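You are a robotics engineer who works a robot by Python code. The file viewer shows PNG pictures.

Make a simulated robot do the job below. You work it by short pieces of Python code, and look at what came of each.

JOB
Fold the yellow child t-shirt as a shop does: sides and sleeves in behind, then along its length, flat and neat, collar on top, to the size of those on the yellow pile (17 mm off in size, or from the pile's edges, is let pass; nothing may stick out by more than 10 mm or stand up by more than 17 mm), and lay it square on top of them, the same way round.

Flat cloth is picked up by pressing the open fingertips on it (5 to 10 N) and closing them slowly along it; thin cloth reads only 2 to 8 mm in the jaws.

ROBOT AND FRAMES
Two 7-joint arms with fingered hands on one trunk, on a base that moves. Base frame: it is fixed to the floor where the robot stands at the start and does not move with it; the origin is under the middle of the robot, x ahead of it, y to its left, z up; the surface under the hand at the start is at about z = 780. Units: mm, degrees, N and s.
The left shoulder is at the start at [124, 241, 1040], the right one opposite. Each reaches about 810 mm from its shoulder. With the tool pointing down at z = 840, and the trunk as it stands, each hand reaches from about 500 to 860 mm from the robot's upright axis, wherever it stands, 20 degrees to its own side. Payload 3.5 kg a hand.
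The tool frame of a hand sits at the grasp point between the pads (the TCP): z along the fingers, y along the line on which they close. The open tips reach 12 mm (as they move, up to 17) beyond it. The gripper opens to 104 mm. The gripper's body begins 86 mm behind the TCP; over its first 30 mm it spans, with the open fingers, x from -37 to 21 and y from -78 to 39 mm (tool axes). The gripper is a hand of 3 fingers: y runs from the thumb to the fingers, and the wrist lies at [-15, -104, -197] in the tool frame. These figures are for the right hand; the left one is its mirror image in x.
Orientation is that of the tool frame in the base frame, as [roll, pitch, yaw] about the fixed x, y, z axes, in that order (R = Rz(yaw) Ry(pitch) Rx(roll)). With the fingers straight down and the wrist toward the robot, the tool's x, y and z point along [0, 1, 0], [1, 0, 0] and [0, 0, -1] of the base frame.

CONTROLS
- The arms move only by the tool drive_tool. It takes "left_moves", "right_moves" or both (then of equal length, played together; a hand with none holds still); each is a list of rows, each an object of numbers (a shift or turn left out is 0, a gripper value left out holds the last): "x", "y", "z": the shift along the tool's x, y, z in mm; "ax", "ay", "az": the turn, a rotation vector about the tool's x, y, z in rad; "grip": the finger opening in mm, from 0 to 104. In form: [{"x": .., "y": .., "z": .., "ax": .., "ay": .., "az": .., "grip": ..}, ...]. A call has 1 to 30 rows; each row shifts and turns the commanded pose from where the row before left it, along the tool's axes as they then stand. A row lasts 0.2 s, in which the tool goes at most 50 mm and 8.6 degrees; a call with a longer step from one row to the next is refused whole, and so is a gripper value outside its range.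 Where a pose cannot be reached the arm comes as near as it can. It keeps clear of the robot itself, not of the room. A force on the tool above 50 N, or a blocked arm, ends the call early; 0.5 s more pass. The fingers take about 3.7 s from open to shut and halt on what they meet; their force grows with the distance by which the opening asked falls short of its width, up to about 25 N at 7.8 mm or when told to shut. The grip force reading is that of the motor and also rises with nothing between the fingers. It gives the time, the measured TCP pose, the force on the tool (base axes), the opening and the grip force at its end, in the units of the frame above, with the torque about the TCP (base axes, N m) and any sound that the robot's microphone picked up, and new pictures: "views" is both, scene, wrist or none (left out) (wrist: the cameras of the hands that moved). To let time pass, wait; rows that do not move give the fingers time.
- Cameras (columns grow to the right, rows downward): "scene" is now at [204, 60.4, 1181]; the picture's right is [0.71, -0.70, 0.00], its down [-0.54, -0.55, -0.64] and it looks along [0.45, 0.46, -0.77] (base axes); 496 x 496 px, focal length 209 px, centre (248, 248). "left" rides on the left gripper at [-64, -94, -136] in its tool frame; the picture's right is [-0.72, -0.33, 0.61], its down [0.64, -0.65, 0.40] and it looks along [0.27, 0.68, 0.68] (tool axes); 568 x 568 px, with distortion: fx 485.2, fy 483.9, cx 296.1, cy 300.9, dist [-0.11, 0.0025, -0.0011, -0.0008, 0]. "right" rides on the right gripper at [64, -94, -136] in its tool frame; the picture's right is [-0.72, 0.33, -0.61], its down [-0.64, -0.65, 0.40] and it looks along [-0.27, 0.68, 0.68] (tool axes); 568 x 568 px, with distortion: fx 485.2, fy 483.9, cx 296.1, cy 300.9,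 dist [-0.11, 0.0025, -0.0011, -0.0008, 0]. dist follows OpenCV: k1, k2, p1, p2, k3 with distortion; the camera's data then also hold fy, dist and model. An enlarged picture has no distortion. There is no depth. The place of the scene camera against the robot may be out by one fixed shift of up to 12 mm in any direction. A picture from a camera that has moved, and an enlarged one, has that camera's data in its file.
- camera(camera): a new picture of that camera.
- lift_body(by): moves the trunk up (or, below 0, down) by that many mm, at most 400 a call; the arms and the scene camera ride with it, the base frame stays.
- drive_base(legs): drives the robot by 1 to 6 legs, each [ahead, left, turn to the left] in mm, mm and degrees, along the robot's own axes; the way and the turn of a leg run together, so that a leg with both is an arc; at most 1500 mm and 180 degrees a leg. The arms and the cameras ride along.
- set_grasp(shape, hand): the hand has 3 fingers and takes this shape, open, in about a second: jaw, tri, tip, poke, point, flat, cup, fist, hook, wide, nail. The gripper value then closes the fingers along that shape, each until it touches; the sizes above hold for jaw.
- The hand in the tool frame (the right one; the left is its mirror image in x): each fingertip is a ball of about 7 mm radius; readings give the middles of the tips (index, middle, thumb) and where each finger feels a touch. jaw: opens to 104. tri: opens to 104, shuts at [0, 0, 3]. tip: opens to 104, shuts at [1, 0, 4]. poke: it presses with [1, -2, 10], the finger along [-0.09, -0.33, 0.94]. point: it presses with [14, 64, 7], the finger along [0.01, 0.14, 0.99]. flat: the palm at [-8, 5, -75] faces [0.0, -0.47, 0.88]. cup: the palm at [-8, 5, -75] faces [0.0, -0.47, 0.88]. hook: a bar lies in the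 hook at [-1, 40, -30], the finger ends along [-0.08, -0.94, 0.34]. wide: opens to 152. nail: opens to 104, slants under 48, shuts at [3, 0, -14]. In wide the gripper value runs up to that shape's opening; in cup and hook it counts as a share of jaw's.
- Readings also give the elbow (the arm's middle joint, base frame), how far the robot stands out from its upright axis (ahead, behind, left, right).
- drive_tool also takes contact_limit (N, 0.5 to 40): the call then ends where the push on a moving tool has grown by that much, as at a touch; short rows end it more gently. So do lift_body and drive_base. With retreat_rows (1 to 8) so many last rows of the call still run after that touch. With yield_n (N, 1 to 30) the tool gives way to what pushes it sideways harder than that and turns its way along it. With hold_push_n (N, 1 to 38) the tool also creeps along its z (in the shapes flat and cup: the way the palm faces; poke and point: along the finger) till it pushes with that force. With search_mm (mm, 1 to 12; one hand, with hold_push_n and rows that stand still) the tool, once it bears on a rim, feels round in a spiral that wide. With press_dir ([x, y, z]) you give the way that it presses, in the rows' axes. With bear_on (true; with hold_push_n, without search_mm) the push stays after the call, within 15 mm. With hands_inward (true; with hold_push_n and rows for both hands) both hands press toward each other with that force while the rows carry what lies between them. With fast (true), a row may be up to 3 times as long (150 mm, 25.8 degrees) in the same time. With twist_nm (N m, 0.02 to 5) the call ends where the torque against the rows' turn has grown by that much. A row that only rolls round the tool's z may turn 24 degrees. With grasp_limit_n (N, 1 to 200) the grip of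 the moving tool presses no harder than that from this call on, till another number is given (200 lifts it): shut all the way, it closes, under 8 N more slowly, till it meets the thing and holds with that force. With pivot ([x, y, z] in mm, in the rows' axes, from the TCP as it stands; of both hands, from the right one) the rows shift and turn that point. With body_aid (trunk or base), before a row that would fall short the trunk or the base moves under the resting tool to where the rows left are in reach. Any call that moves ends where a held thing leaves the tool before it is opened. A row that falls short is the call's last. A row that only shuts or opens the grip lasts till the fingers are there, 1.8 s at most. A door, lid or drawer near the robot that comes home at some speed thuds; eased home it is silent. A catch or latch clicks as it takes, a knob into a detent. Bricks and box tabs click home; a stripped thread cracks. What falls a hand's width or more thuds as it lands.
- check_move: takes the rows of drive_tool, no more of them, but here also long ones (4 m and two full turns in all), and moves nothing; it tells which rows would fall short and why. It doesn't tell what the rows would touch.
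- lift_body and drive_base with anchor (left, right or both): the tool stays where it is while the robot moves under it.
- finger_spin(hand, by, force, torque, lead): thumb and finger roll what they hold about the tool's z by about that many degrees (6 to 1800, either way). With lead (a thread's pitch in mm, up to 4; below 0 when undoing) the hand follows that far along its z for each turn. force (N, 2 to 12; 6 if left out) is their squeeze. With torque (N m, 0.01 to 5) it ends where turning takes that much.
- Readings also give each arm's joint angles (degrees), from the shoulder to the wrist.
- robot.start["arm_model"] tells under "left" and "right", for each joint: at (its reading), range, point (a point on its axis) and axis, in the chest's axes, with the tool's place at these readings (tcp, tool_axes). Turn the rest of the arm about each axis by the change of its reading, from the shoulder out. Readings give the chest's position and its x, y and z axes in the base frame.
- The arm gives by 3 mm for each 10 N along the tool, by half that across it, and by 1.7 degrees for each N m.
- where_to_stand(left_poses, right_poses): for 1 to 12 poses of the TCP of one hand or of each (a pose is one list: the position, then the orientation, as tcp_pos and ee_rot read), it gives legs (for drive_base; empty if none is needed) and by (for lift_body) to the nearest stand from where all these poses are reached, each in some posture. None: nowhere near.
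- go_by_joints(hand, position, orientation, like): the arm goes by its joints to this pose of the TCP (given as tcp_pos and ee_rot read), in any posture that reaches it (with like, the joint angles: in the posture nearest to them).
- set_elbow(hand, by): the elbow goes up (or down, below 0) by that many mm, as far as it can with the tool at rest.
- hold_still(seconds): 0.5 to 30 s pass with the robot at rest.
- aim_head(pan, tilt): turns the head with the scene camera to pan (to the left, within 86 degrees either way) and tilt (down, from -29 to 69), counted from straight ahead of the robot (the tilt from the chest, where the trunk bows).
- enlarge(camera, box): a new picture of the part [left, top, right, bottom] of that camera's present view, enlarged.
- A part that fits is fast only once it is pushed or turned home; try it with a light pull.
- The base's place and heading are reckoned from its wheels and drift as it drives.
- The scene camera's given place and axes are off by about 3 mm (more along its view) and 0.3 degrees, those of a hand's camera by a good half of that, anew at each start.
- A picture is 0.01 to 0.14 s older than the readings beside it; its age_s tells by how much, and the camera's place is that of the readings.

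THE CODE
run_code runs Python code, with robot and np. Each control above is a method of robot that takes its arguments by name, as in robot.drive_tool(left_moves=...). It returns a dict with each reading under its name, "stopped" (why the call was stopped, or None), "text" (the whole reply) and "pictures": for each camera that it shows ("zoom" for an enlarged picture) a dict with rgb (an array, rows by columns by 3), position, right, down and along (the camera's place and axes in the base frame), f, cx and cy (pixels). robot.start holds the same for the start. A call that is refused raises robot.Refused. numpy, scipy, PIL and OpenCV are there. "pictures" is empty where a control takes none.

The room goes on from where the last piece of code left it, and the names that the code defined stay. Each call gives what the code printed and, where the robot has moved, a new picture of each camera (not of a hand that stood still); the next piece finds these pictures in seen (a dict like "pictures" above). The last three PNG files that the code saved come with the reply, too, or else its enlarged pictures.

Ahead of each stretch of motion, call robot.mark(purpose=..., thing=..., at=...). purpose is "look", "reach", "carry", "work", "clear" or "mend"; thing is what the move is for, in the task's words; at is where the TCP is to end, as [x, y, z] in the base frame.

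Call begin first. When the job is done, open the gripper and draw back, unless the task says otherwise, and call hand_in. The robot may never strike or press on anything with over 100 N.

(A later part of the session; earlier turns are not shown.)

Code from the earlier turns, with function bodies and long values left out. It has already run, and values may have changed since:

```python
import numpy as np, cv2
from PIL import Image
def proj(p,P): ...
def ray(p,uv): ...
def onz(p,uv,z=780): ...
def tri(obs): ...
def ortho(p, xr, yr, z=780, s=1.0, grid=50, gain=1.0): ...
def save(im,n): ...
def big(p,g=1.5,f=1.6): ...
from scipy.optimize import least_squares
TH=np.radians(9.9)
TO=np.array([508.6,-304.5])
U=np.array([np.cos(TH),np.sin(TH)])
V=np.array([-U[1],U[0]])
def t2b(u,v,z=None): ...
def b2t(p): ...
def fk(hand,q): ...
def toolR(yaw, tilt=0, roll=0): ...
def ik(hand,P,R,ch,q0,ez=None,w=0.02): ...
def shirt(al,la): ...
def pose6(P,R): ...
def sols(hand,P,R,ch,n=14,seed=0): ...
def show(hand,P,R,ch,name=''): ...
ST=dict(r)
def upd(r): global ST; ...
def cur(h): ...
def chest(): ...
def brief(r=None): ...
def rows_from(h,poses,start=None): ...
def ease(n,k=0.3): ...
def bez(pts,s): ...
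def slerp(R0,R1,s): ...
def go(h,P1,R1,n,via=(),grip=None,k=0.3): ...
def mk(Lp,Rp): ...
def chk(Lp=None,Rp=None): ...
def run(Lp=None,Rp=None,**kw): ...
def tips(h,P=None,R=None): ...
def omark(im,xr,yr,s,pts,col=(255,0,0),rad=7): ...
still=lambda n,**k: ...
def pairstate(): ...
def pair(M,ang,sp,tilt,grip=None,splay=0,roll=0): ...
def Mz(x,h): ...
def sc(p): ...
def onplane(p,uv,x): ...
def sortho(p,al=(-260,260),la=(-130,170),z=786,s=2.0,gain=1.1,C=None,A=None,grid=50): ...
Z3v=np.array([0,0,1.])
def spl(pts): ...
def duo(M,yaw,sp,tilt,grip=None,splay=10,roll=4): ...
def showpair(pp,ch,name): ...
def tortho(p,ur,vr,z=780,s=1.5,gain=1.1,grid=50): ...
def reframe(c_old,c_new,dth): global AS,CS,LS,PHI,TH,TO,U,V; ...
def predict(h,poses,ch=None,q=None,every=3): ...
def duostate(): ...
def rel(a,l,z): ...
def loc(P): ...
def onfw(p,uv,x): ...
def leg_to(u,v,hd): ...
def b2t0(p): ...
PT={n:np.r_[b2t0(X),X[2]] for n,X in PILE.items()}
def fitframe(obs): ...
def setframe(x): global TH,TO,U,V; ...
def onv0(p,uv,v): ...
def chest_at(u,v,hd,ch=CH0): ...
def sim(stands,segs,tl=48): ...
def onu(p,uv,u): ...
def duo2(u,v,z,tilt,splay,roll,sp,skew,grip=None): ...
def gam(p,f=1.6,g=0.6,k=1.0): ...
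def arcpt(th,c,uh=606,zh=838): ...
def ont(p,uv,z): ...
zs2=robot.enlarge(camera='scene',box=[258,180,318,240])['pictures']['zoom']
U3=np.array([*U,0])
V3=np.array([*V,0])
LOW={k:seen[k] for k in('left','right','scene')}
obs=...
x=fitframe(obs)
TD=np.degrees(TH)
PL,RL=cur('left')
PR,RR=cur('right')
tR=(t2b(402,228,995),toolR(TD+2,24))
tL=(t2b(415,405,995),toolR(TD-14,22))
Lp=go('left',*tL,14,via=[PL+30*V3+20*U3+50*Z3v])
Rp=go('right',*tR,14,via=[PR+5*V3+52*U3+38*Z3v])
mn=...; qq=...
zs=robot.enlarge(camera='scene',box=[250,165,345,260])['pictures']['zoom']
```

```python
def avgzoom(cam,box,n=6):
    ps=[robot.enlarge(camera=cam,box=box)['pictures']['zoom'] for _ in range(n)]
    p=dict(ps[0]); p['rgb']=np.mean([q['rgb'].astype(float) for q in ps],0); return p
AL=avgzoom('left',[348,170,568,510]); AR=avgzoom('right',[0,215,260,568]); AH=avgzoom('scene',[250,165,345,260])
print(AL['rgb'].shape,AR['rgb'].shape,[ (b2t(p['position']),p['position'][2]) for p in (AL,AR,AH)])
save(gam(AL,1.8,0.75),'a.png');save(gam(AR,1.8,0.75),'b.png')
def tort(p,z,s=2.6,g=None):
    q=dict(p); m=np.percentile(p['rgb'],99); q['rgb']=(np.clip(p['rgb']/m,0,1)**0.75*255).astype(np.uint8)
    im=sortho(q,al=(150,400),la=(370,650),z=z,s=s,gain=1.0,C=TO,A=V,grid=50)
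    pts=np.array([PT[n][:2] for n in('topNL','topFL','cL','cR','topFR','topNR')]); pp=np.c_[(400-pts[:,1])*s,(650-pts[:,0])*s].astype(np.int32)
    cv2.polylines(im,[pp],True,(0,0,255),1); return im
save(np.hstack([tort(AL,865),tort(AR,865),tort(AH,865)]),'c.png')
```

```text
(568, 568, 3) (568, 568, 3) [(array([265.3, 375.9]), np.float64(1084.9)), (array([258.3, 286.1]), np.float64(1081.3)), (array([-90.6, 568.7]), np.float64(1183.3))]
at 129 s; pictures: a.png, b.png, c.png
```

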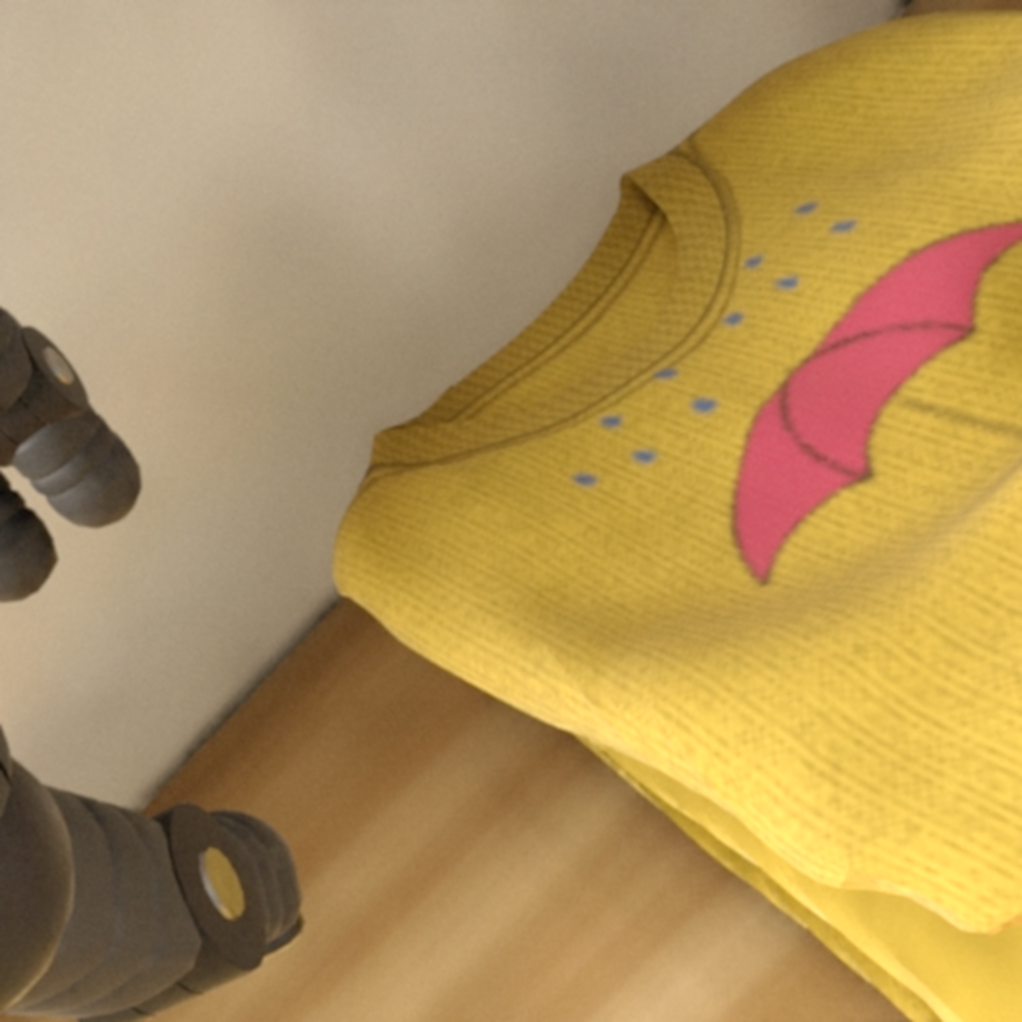

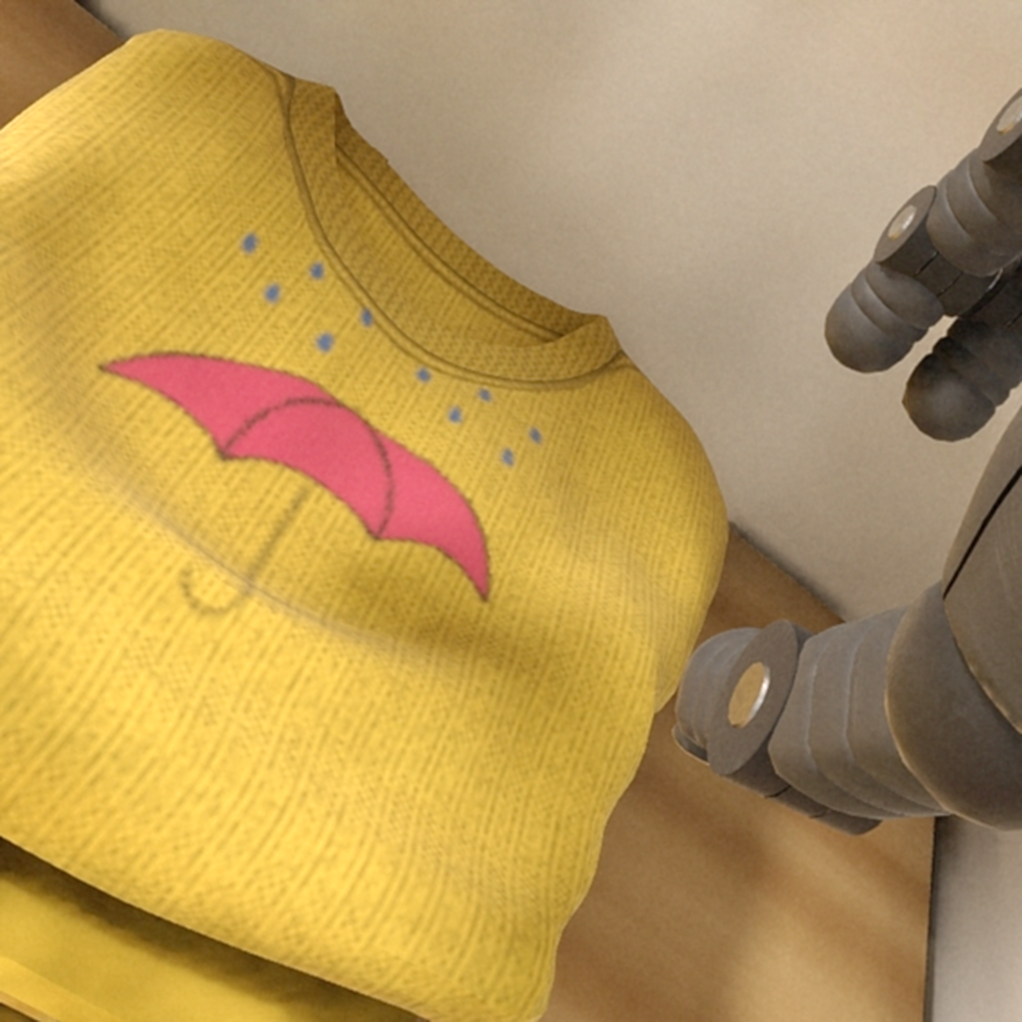

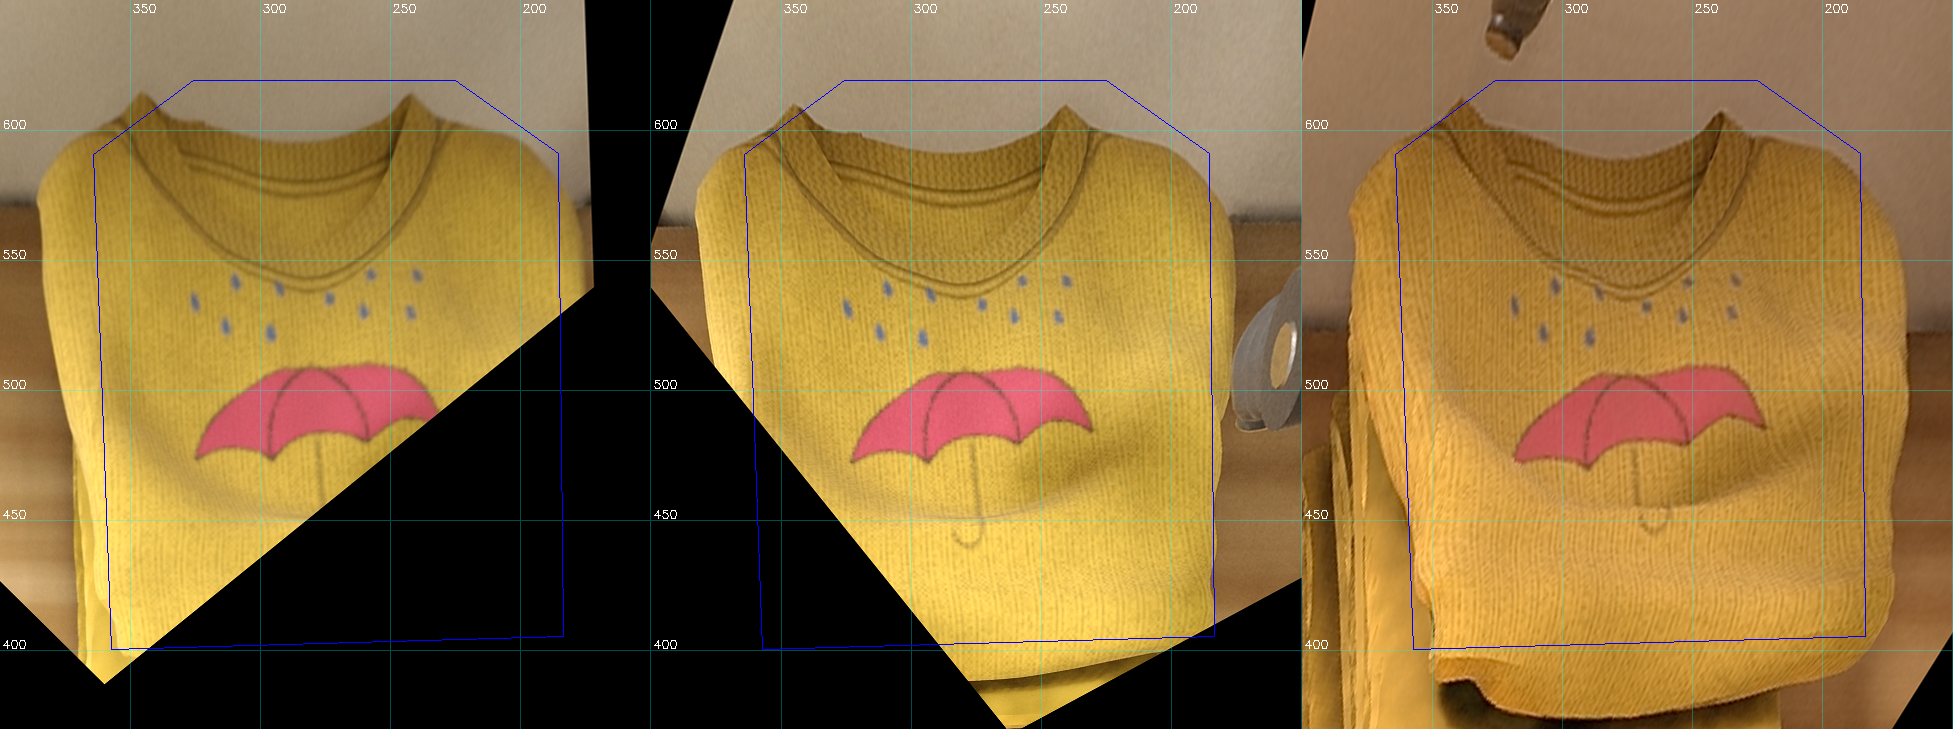

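```python
import os,glob,json
fs=sorted(glob.glob('*.png')); print(len(fs)); print([f for f in fs if 'zoom' not in f][:140])
im=Image.open([f for f in fs if 'left' in f][3]); print(im.info)
def tt(X): return np.r_[b2t(X),X[2]]
for n,a,b,c in [('cL',(375,437),(335,88),(198,235)),('cR',(622,177),(607,317),(498,213)),('d1',(584,480),(250,243),(341,337)),('d3',(704,405),(325,342),(449,346)),('dR',(806,208),(535,436),(595,296)),('dR2',(843,227),(508,457),(606,314)),('umbL',(765,583),(100,368),(409,430)),('ribL',(872,476),(222,460),(513,425)),('ribR',(972,331),(378,539),(627,396)),('umbR',None,(486,601),(713,375)),('hook',None,(215,612),(622,456))]:
    o=[(p,np.array(uv)/k) for p,uv,k in((AL,a,1.8),(AR,b,1.8),(AH,c,2.2)) if uv is not None]
    X,e=tri(o); s=''
    if a is not None: s=tt(tri(o[:2])[0])
    print(n,tt(X),np.round(e,1),s)
```

```text
3
['a.png', 'b.png', 'c.png']
Traceback (most recent call last):
  File "code77", line 4, in <module>
    im=Image.open([f for f in fs if 'left' in f][3]); print(im.info)
                  ~~~~~~~~~~~~~~~~~~~~~~~~~~~~~~^^^
IndexError: list index out of range
at 129 s; pictures: none, as the robot has not moved
```

```python
import time
S0=robot.camera(camera='scene')['pictures']['scene']
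L0=robot.camera(camera='left')['pictures']['left']
R0p=robot.camera(camera='right')['pictures']['right']
save(big(S0,1.2,2.0),'s0.png'); save(gam(L0),'l0.png'); save(gam(R0p),'r0.png')
corr={'cL':((375,437),(335,88),(198,235)),'cR':((622,177),(607,317),(498,213)),'d1':((584,480),(250,243),(341,337)),'d3':((704,405),(325,342),(449,346)),'dR':((806,208),(535,436),(595,296)),'umbL':((765,583),(100,368),(409,430)),'ribL':((872,476),(222,460),(513,425)),'ribR':((972,331),(378,539),(627,396)),'umbR':(None,(486,601),(713,375)),'hook':(None,(215,612),(622,456))}
for n,(a,b,c) in corr.items():
    obs=[]
    if a: obs.append((AL,np.array(a)/1.8))
    obs.append((AR,np.array(b)/1.8)); obs.append((AH,np.array(c)/2.2))
    X,res=tri(obs)
    s=''
    if a:
        X2,r2=tri(obs[:2]); s=' hands only %s %.1f res %s'%(b2t(X2).round(1),X2[2],np.round(r2,1))
    print(n,b2t(X).round(1),round(X[2],1),np.round(res,1),s)
```

```text
cL [601.  344.2] 870.9 [3.5 1.2 2.3]  hands only [619.1 345.9] 860.5 res [0.7 0.7]
cR [609.9 240.5] 865.0 [3.7 0.4 3.3]  hands only [626.3 237.9] 855.7 res [0.7 0.7]
d1 [524.7 324. ] 870.2 [3.3 0.6 2.7]  hands only [536.4 324.9] 861.8 res [0.6 0.6]
d3 [513.5 295.3] 869.9 [3.3 0.3 3.2]  hands only [523.4 295.4] 862.7 res [0.5 0.5]
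dR [534.7 240.9] 870.2 [3.2 0.3 3.5]  hands only [543.6 239.7] 864.3 res [0.7 0.7]
umbL [469.5 322.9] 867.7 [2.6 0.6 2.1]  hands only [477.3 323.6] 860.4 res [0.3 0.3]
ribL [469.8 293.1] 866.4 [3.1 0.5 3.3]  hands only [477.5 293.4] 859.6 res [0.3 0.3]
ribR [475. 258.] 868.7 [3.3 0.9 4. ]  hands only [482.7 257.5] 862.4 res [0.1 0.1]
umbR [472.7 231.4] 873.7 [2.2 2.2] 
hook [434.3 274.8] 872.5 [0.6 0.6]
at 129 s; pictures: s0.png, l0.png, r0.png
```

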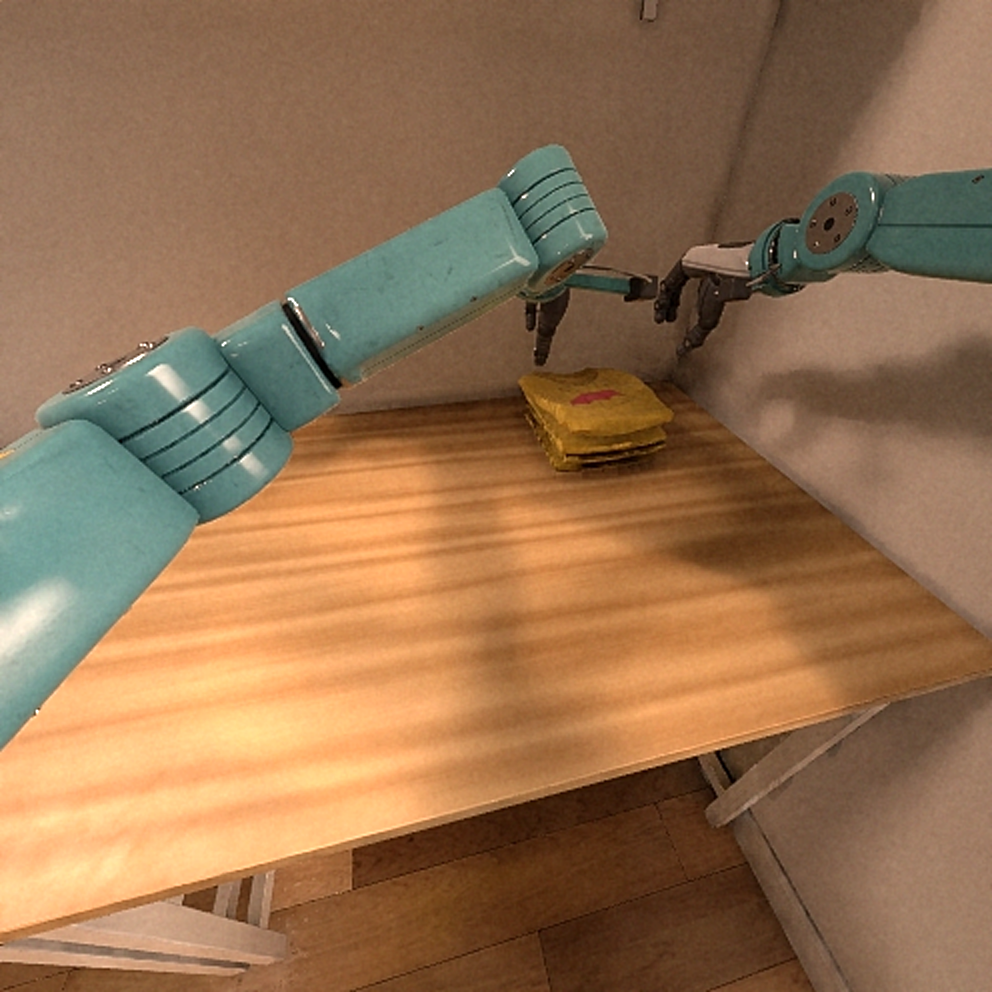

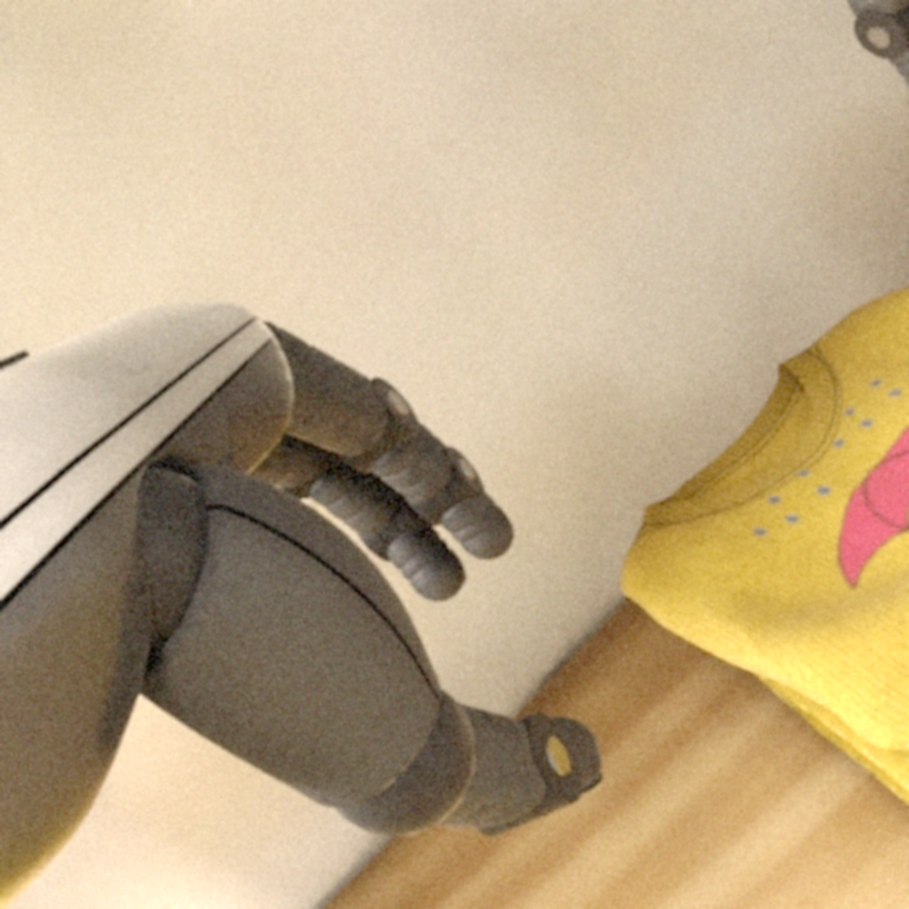

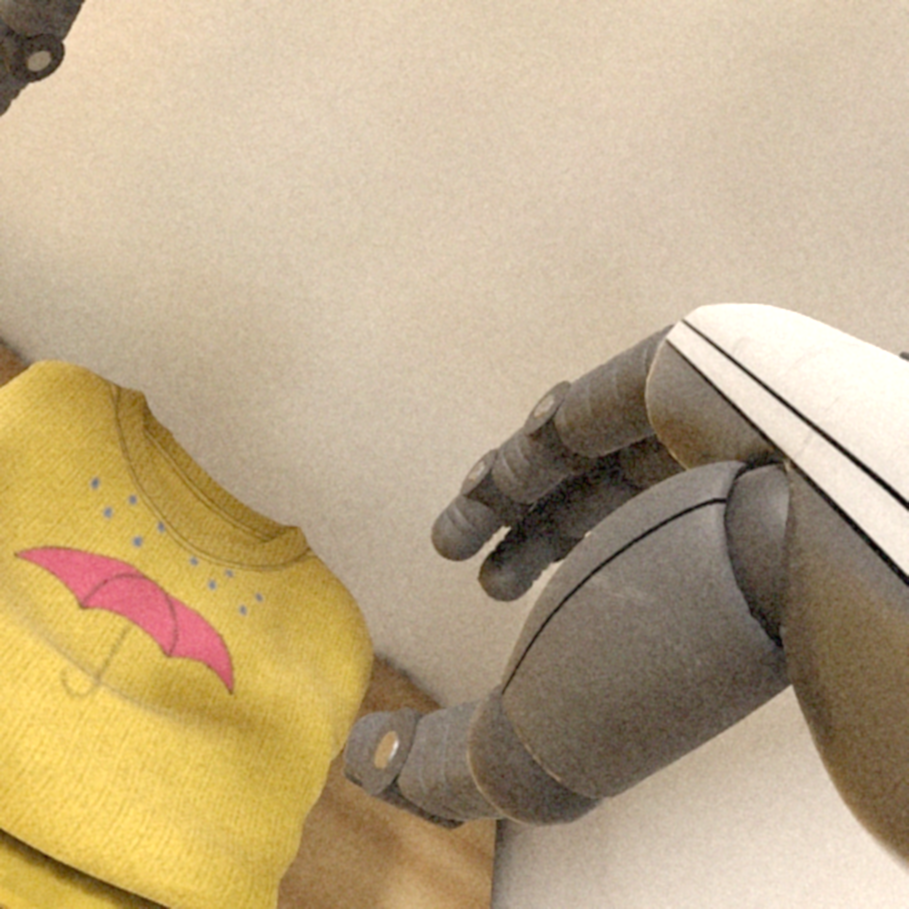

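```python
AH2=avgzoom('scene',[250,165,345,260],8)
def disp(p,f=2.0,g=0.7):
    im=cv2.resize(np.asarray(p['rgb'],float),None,fx=f,fy=f,interpolation=cv2.INTER_CUBIC); m=np.percentile(im,99.5); return (np.clip(im/m,0,1)**g*255).astype(np.uint8)
save(disp(AH2),'ah.png')
save(np.hstack([tort(AL,860,2.4),tort(AR,860,2.4)]),'o.png')
save(np.hstack([disp(AL,1.4),disp(AR,1.4)]),'lr.png')
print(PT); print(type(LOW), LOW.keys() if isinstance(LOW,dict) else len(LOW))
```

```text
{'botNL': array([409.9, 359.6, 786.2]), 'botNR': array([407.9, 185.9, 788.5]), 'midNL': array([398.6, 348.9, 809.1]), 'midNR': array([405.3, 175.4, 811. ]), 'topNL': array([400.1, 357.2, 830.7]), 'topNR': array([405.1, 183.2, 833.3]), 'topFL': array([590.6, 364. , 834.6]), 'topFR': array([591. , 185.1, 834.7]), 'cL': array([619.1, 325.7, 827.7]), 'cR': array([619.2, 225. , 828.1]), 'drop': array([523. , 292.1, 835.1]), 'umbL': array([487.3, 321.2, 834.3]), 'umbR': array([479.7, 231.8, 835.2]), 'tFR': array([682.5,   2.3, 780. ])}
<class 'dict'> dict_keys(['left', 'right', 'scene', 'zs', 'zl', 'zr'])
at 129 s; pictures: ah.png, o.png, lr.png
```

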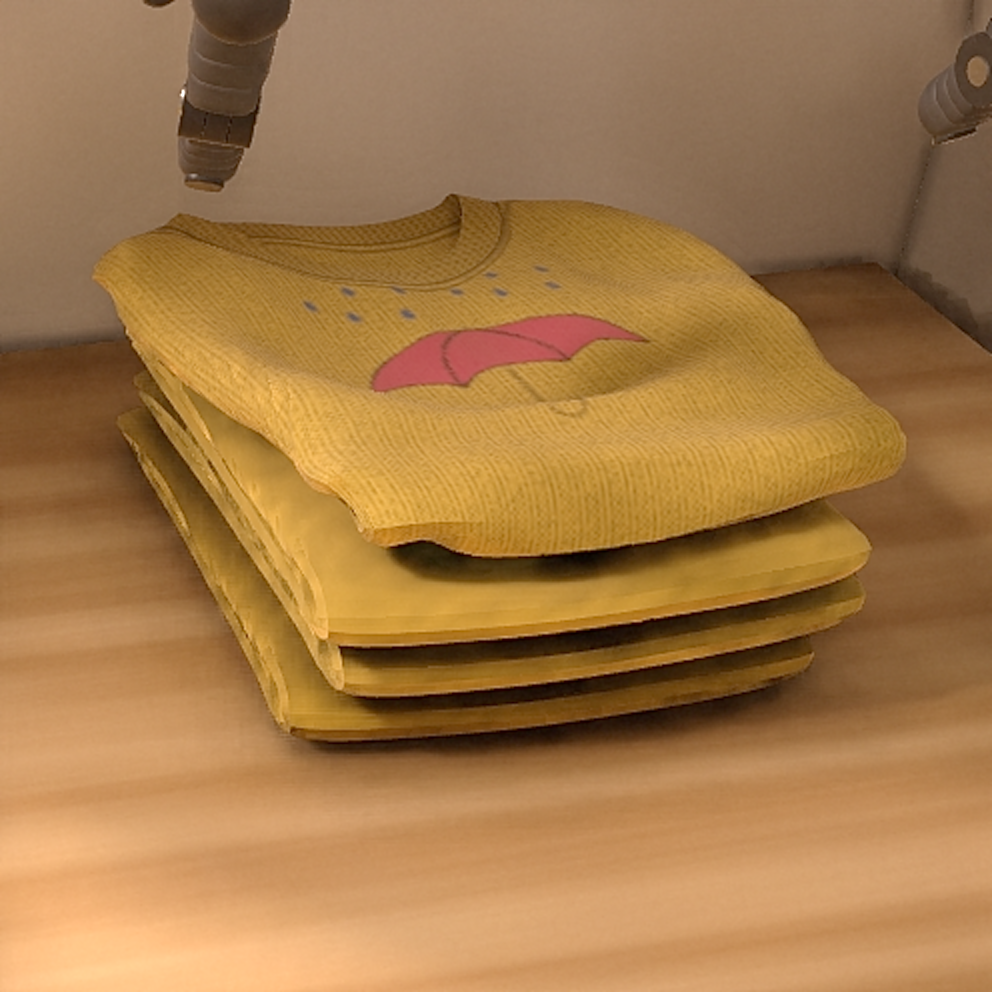

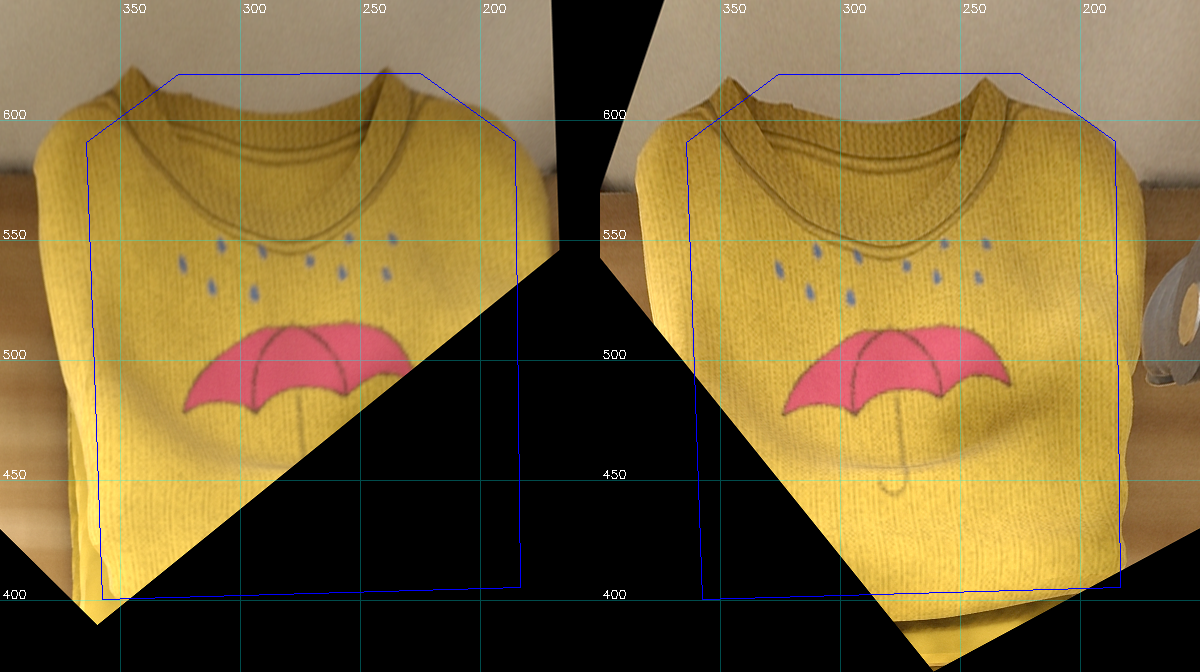

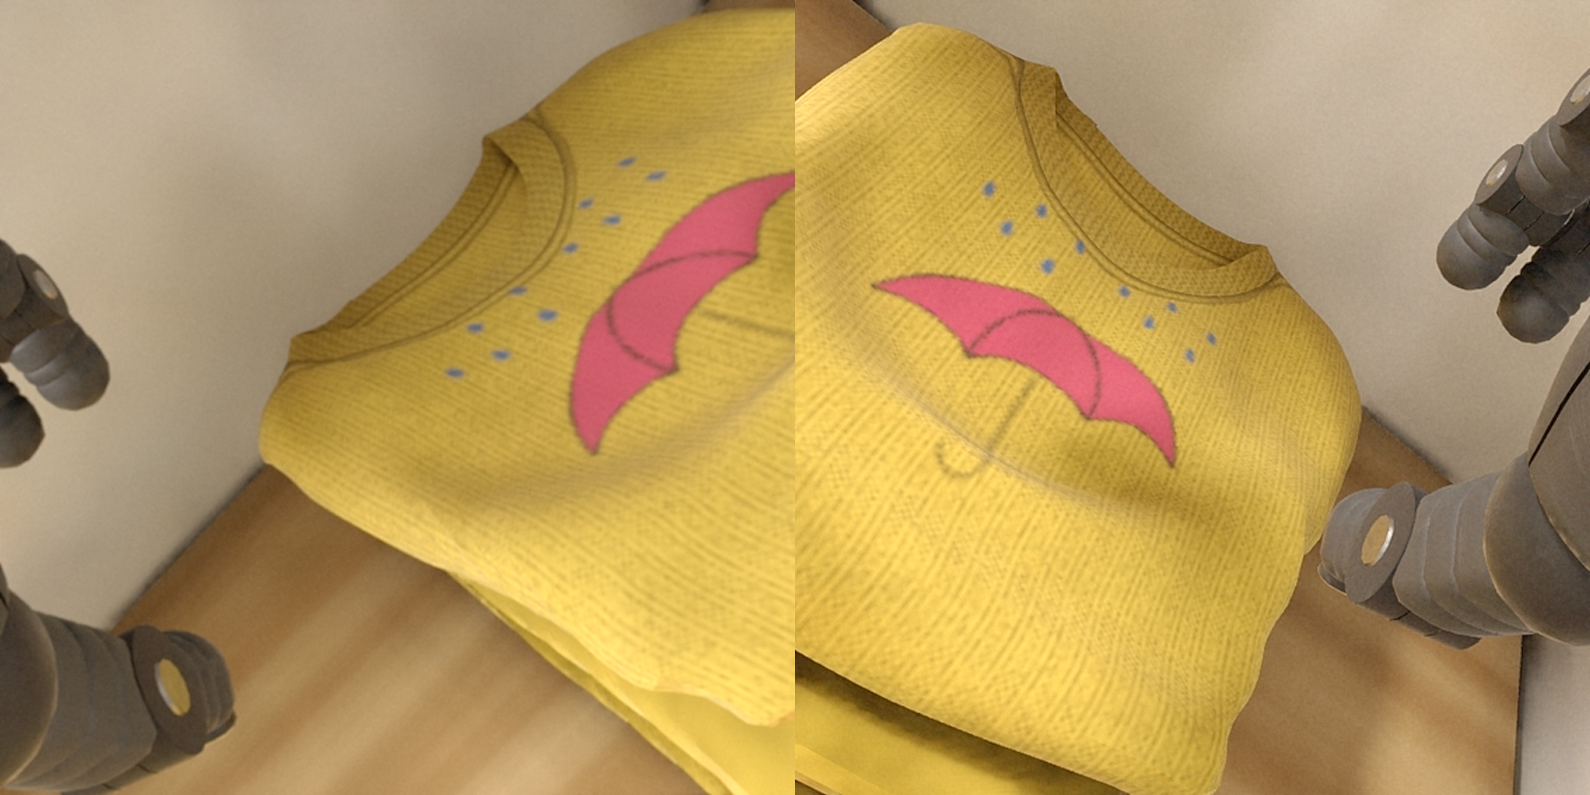

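```python
def find(o,path,depth=0):
    out=[]
    if isinstance(o,dict):
        if 'rgb' in o: return [(path,o)]
        if depth<3:
            for k,v in o.items(): out+=find(v,path+'.'+str(k),depth+1)
    elif isinstance(o,(list,tuple)) and depth<2 and len(o)<40:
        for i,v in enumerate(o): out+=find(v,path+'[%d]'%i,depth+1)
    return out
allp=[]
for k,v in list(globals().items()):
    if k.startswith('_') or k in('allp',): continue
    allp+=find(v,k)
seenid=set()
for n,p in allp:
    if id(p['rgb']) in seenid: continue
    seenid.add(id(p['rgb']))
    print(n,p['rgb'].shape[:2],b2t(p['position']).round(),round(p['position'][2]),round(p['f']))
import os; print(os.getcwd(), os.listdir('.')[:100])
```

```text
seen.scene (496, 496) [-91. 569.] 1183 209
seen.right (568, 568) [258. 286.] 1081 485
seen.left (568, 568) [265. 376.] 1085 485
v (568, 568) [-134.  732.] 1214 485
z1.pictures.zoom (496, 496) [-233.  415.] 1181 546
z2.pictures.zoom (496, 496) [-233.  415.] 1181 943
z3.pictures.zoom (568, 568) [-46. 441.] 1239 1338
S0 (496, 496) [-91. 569.] 1183 209
Z2 (496, 496) [-233.  415.] 1181 1092
za (568, 568) [-134.  732.] 1214 793
zb (568, 568) [-134.  732.] 1214 1589
zc (496, 496) [-233.  415.] 1181 943
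zd (568, 568) [-134.  732.] 1214 1964
ze (568, 568) [-46. 441.] 1239 2208
H1 (496, 496) [-222.  344.] 1178 209
Zp (496, 496) [-222.  344.] 1178 1250
q1 (496, 496) [-222.  344.] 1178 1250
q2 (568, 568) [-46. 441.] 1239 2689
H2 (496, 496) [-143.  626.] 1197 209
Zq (496, 496) [-143.  626.] 1197 1250
Zs (496, 496) [-143.  626.] 1197 519
zz (496, 496) [ 25. 514.] 1198 865
zy (496, 496) [-143.  626.] 1197 1153
zl (568, 568) [245. 297.] 876 485
zr (568, 568) [251. 243.] 877 485
H3 (496, 496) [-63. 665.] 1198 209
zt (496, 496) [-63. 665.] 1198 392
H4 (496, 496) [ 25. 514.] 1198 209
zp2 (496, 496) [ 26. 514.] 1198 1153
obs[0][0] (568, 568) [258. 286.] 1081 717
obs[1][0] (496, 496) [-91. 569.] 1183 1092
zs (496, 496) [-91. 569.] 1183 1092
zs2 (496, 496) [-38. 568.] 1183 1730
LOW.left (568, 568) [187. 298.] 891 485
LOW.right (568, 568) [192. 243.] 891 485
LOW.scene (496, 496) [-90. 569.] 1183 209
LOW.zs (496, 496) [-90. 569.] 1183 1038
LOW.zl (568, 568) [187. 298.] 891 658
LOW.zr (568, 568) [192. 243.] 891 637
AL (568, 568) [265. 376.] 1085 762
L0 (568, 568) [265. 376.] 1085 485
R0p (568, 568) [258. 286.] 1081 485
AH2 (496, 496) [-91. 569.] 1183 1092
/workdir/runs/start0 ['now.json', '.link', 's0.png', '.new', 'a.png', '.mark', 'c.png', 'lr.png', '.shown', 'ah.png', 'l0.png', 'printed.txt', 'pics', 'r0.png', 'o.png', 'b.png']
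at 129 s; pictures: none, as the robot has not moved
```

```python
save(np.hstack([disp(LOW['zl'],1.5),disp(LOW['zr'],1.5)]),'a.png')
save(np.hstack([disp(zs2,1.7),disp(LOW['zs'],1.7)]),'b.png')
AH3=avgzoom('scene',[255,180,295,225],10); save(disp(AH3,2.0,0.55),'c.png')
print({k:v for k,v in ST.items() if k not in('text',)})
```

```text
{'stopped': None, 'clock': 129.1, 'left_tcp_pos': [843.5, 163.1, 995.4], 'left_ee_rot': [157.9, -0.3, 86.2], 'left_contact_force': [-0.3, 0.1, -0.2], 'left_ft_torque': [0.03, -0.06, -0.06], 'left_finger_gap': 44.6, 'left_grip_force': 0.0, 'left_shape': 'jaw', 'left_fingertips': [[-5.4, 29.5, 4.2], [10.9, 29.6, 4.0], [0.1, -30.0, 2.7]], 'left_joint angles': [110.9, 4.0, -70.4, 60.3, 31.5, -78.0, 59.1], 'left_elbow': [542.0, 420.0, 1053.0], 'right_tcp_pos': [861.5, -14.1, 995.4], 'right_ee_rot': [156.0, 0.1, 102.2], 'right_contact_force': [0.6, -0.5, -0.3], 'right_ft_torque': [0.04, 0.06, 0.1], 'right_finger_gap': 44.2, 'right_grip_force': 0.0, 'right_shape': 'jaw', 'right_fingertips': [[5.6, 30.0, 4.3], [-10.8, 29.3, 4.0], [-0.3, -29.6, 3.4]], 'right_joint angles': [135.1, 14.5, -134.1, 49.1, 137.2, -22.4, -4.0], 'right_elbow': [415.0, -96.0, 1145.0], 'trunk travel left (down, up)': [-127.0, 627.0], 'robot x, y, heading': [73.5, 269.8, -10.7], 'stands out': [880.0, 240.0, 310.0, 370.0], 'chest position': [182.6, 248.9, 1032.9], 'chest axes': [[0.9357, -0.1765, -0.3055], [0.1854, 0.9827, 0.0], [0.3002, -0.0566, 0.9522]], 'head pan, tilt': [8.0, 40.1], 'pictures': {'scene': {'position': array([ 256. ,  284.5, 1196.6]), 'right': array([ 0.1, -1. ,  0. ]), 'down': array([-0.6, -0.1, -0.8]), 'along': array([ 0.8,  0.1, -0.6]), 'f': 209.2, 'cx': 248.0, 'cy': 248.0, 'age_s': 0.044, 'rgb': array([[[138, 109,  91],
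        [108,  82,  64],
        [111,  86,  69],
        ...,
        [ 65,  47,  30],
        [ 66,  47,  34],
        [ 68,  48,  35]],

       [[108,  83,  67],
        [109,  84,  68],
        [111,  85,  68],
        ...,
        [ 70,  48,  35],
        [ 70,  48,  36],
        [ 67,  46,  32]],

       [[104,  80,  64],
        [108,  83,  66],
        [107,  81,  64],
        ...,
        [ 72,  50,  38],
        [ 72,  50,  37],
        [ 70,  49,  34]],

       ...,

       [[144, 103,  68],
        [145, 100,  70],
        [143,  98,  69],
        ...,
        [131, 103,  85],
        [131, 103,  83],
        [130, 104,  83]],

       [[145, 101,  66],
        [144,  99,  67],
        [144,  99,  69],
        ...,
        [129, 103,  81],
        [129, 100,  80],
        [130,  99,  79]],

       [[145, 102,  64],
        [141,  98,  63],
        [143,  99,  66],
        ...,
        [130, 100,  80],
        [131, 102,  81],
        [129, 101,  78]]], shape=(496, 496, 3), dtype=uint8)}}, "left joints allow a turn about the tool's z of": [70.0, -40.0], "right joints allow a turn about the tool's z of": [10.0, -20.0], 'left_mean force': [0.46, 1.15, 7.81], 'right_mean force': [0.24, 0.57, 7.73], 'left_touch': [None, None, [-3.2, -33.8, 11.7]], 'right_touch': [None, None, [4.2, -34.3, 12.7]]}
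at 129 s; pictures: a.png, b.png, c.png
```

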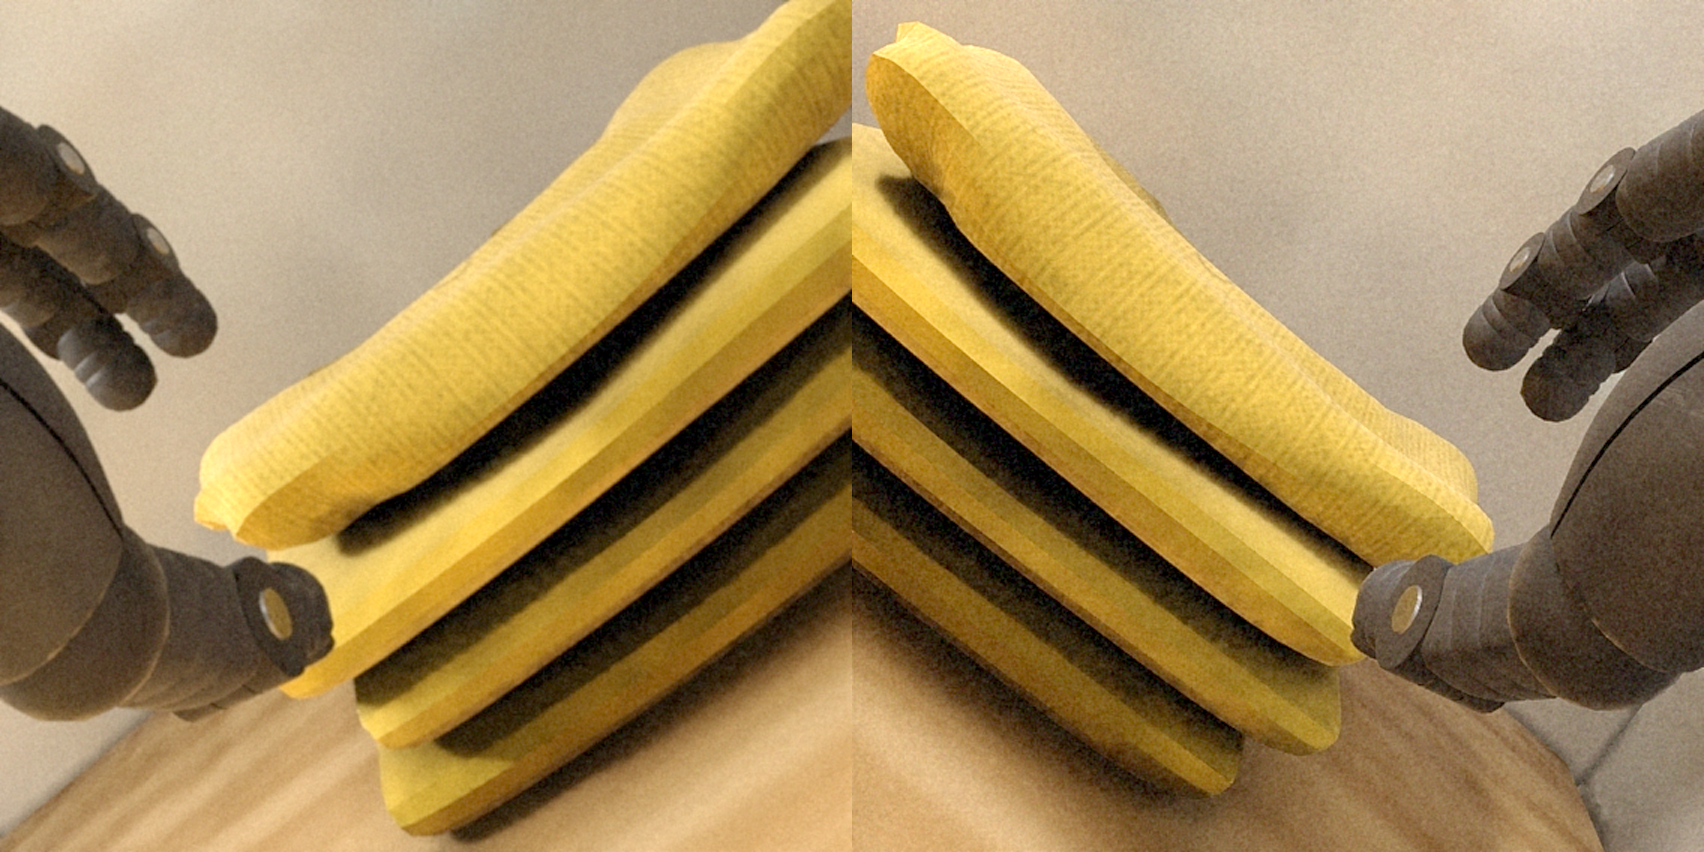

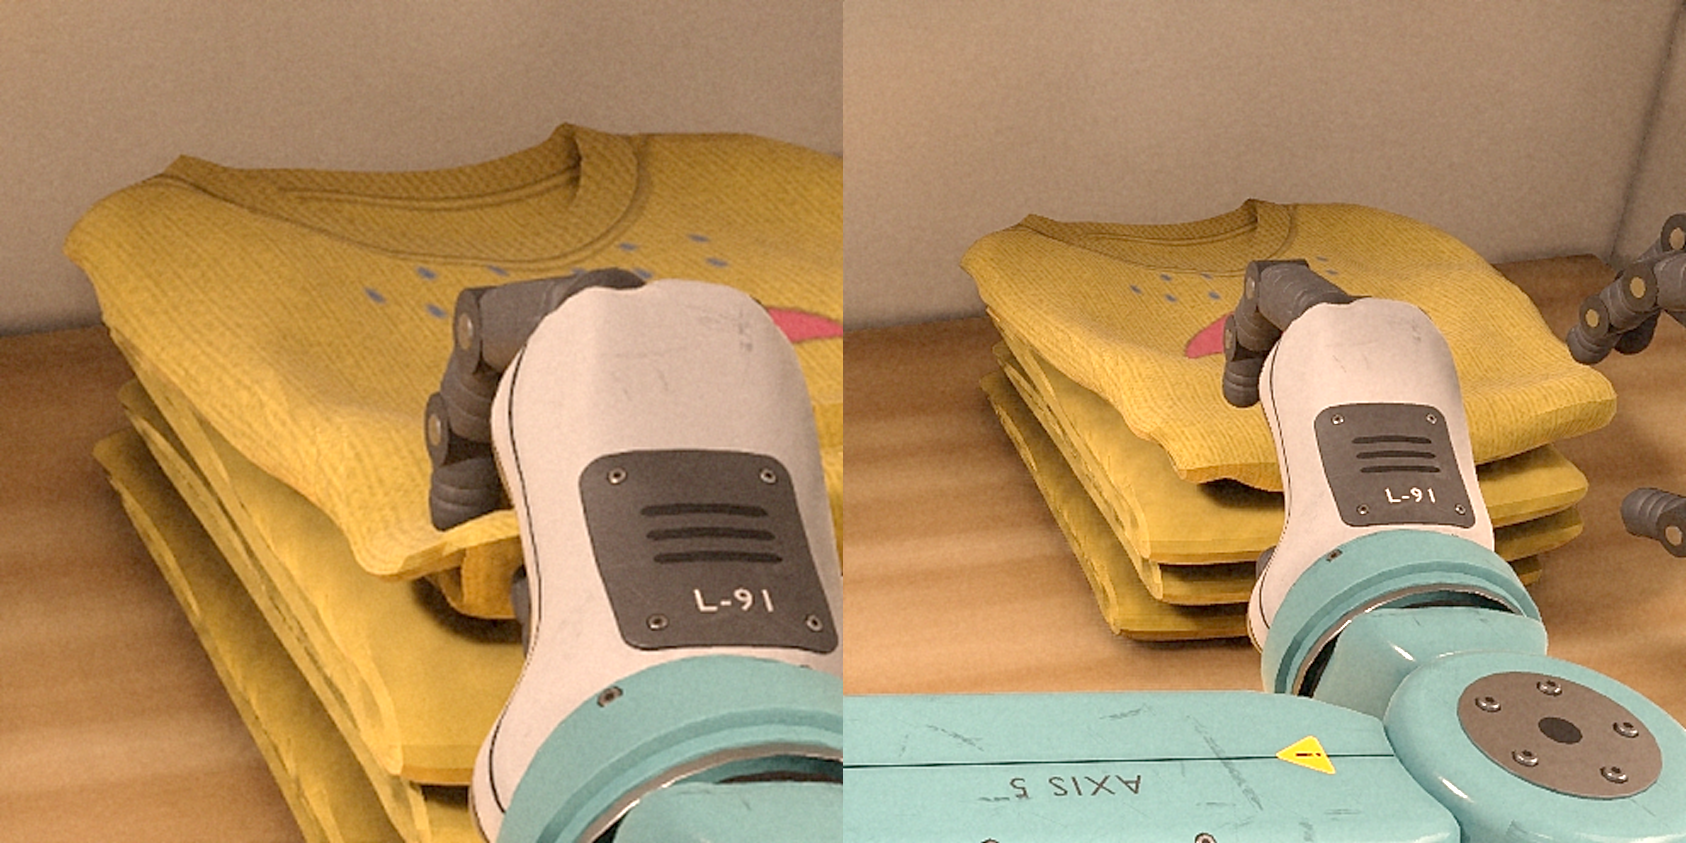

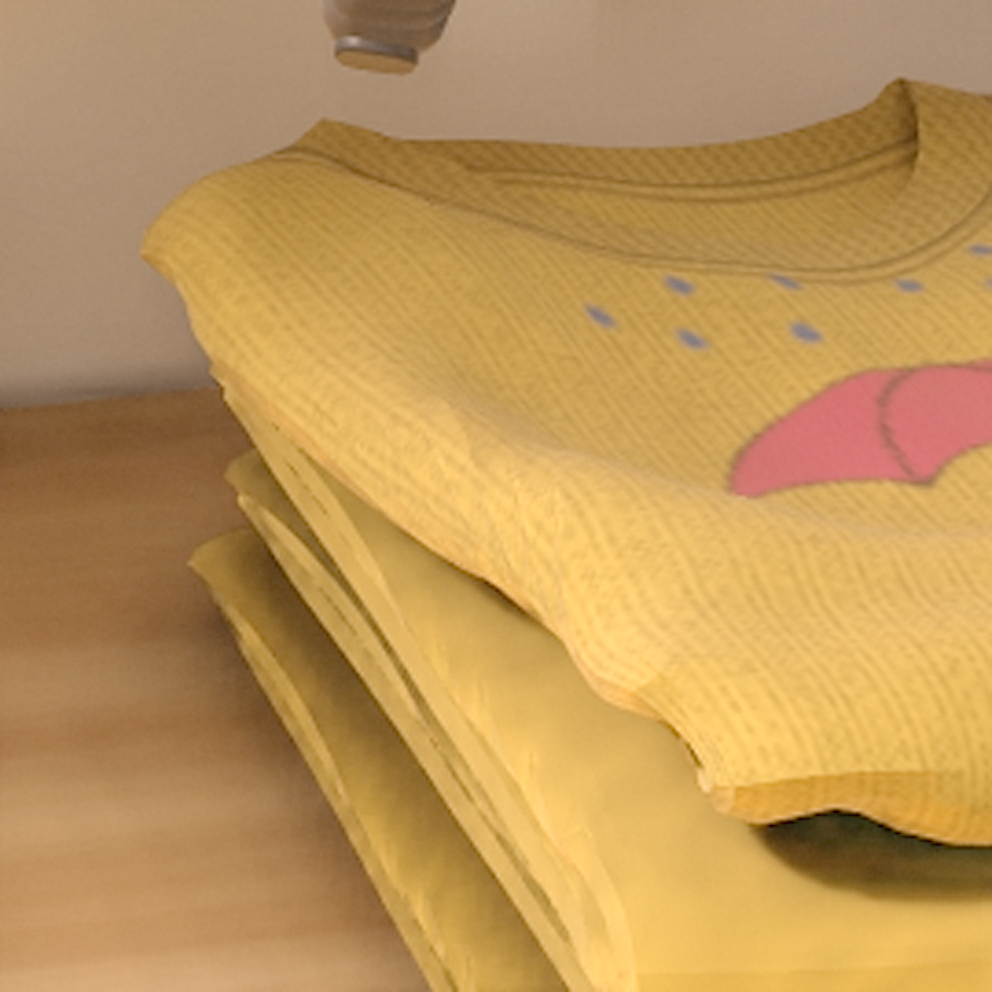

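```python
from scipy.ndimage import gaussian_filter, uniform_filter, median_filter
# correct head pose to the hand cameras by common features
Xs=[];uvs=[]
for n,(a,b,c) in corr.items():
    if a:
        X2,_=tri([(AL,np.array(a)/1.8),(AR,np.array(b)/1.8)]); Xs.append(X2); uvs.append(np.array(c)/2.2)
Xs=np.array(Xs);uvs=np.array(uvs)
def shifted(p,d): q=dict(p); q['position']=np.asarray(p['position'])+d; return q
s=least_squares(lambda d:np.r_[(proj(shifted(AH,d),Xs)-uvs).ravel(),d*0.05],np.zeros(3)); DH=s.x; print(DH,s.fun.round(1))
def tiles(cam,boxes,n=4): return [avgzoom(cam,b,n) for b in boxes]
TR=tiles('right',[[0,215,140,355],[110,240,250,380],[0,330,140,470],[110,350,250,490],[0,428,140,568],[90,428,230,568]])
TLf=tiles('left',[[380,250,520,390],[428,170,568,310],[428,280,568,420],[428,380,568,520]])
AH4=shifted(avgzoom('scene',[257,175,340,258],16),DH)
res=0.6
uu=np.arange(630,380,-res); vv=np.arange(400,160,-res); UU,VV=np.meshgrid(uu,vv,indexing='ij')
XY=TO+UU[...,None]*U+VV[...,None]*V
def samp(ps,z):
    P=np.concatenate([XY,np.broadcast_to(z,UU.shape)[...,None].astype(float)],-1); acc=np.zeros(UU.shape);w=np.zeros(UU.shape)
    for p in ps:
        if 'hp' not in p:
            g=np.log(np.asarray(p['rgb'],float)[...,:2].mean(-1)+5).astype(np.float32); p['hp']=g
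        uv=np.nan_to_num(proj(p,P),nan=-10).astype(np.float32); H,W=p['hp'].shape
        m=np.clip(np.minimum(np.minimum(uv[...,0],W-1-uv[...,0]),np.minimum(uv[...,1],H-1-uv[...,1]))/40,0,1)
        acc+=m*cv2.remap(p['hp'],uv[...,0],uv[...,1],cv2.INTER_LINEAR); w+=m
    g=acc/np.maximum(w,1e-6); ok=w>0.02
    return (gaussian_filter(g,1.0)-gaussian_filter(g,5))*ok,ok
zs_=np.arange(840,895,0.5); C1=[];C2=[]
def ncc(a,b,s=10): return gaussian_filter(a*b,s)/np.sqrt(gaussian_filter(a*a,s)*gaussian_filter(b*b,s)+1e-12)
for z in zs_:
    a,oa=samp(TR,z); b,ob=samp([AH4],z); c,oc=samp(TLf,z)
    a,b,c=[np.clip(x,-.03,.03) for x in(a,b,c)]
    C1.append(ncc(a,b)*oa*ob); C2.append(ncc(a,c)*oa*oc)
C1=np.array(C1);C2=np.array(C2)
def hm(C,thr=0.35):
    Z=zs_[C.argmax(0)]; q=C.max(0); im=cv2.applyColorMap(np.clip((Z-845)/40*255,0,255).astype(np.uint8),cv2.COLORMAP_JET)[...,::-1].copy(); im[q<thr]=0
    im=cv2.resize(im,None,fx=1.8,fy=1.8,interpolation=cv2.INTER_NEAREST)
    for i in range(15,len(uu),33):
        for j in range(15,len(vv),33):
            if q[i,j]>thr: cv2.putText(im,'%d'%(Z[i,j]-800),(int(j*1.8)-8,int(i*1.8)+4),0,0.45,(255,255,255),1)
    return im
save(np.hstack([hm(C1),hm(C2)]),'a.png')
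```

```text
[-8.2  9.7  2.7] [-1.3  1.1 -1.   0.   0.   0.5  0.2 -0.7  0.5 -1.3  2.4  1.5  0.2 -0.4 -1.3 -0.8 -0.4  0.5  0.1]
at 129 s; pictures: a.png
```

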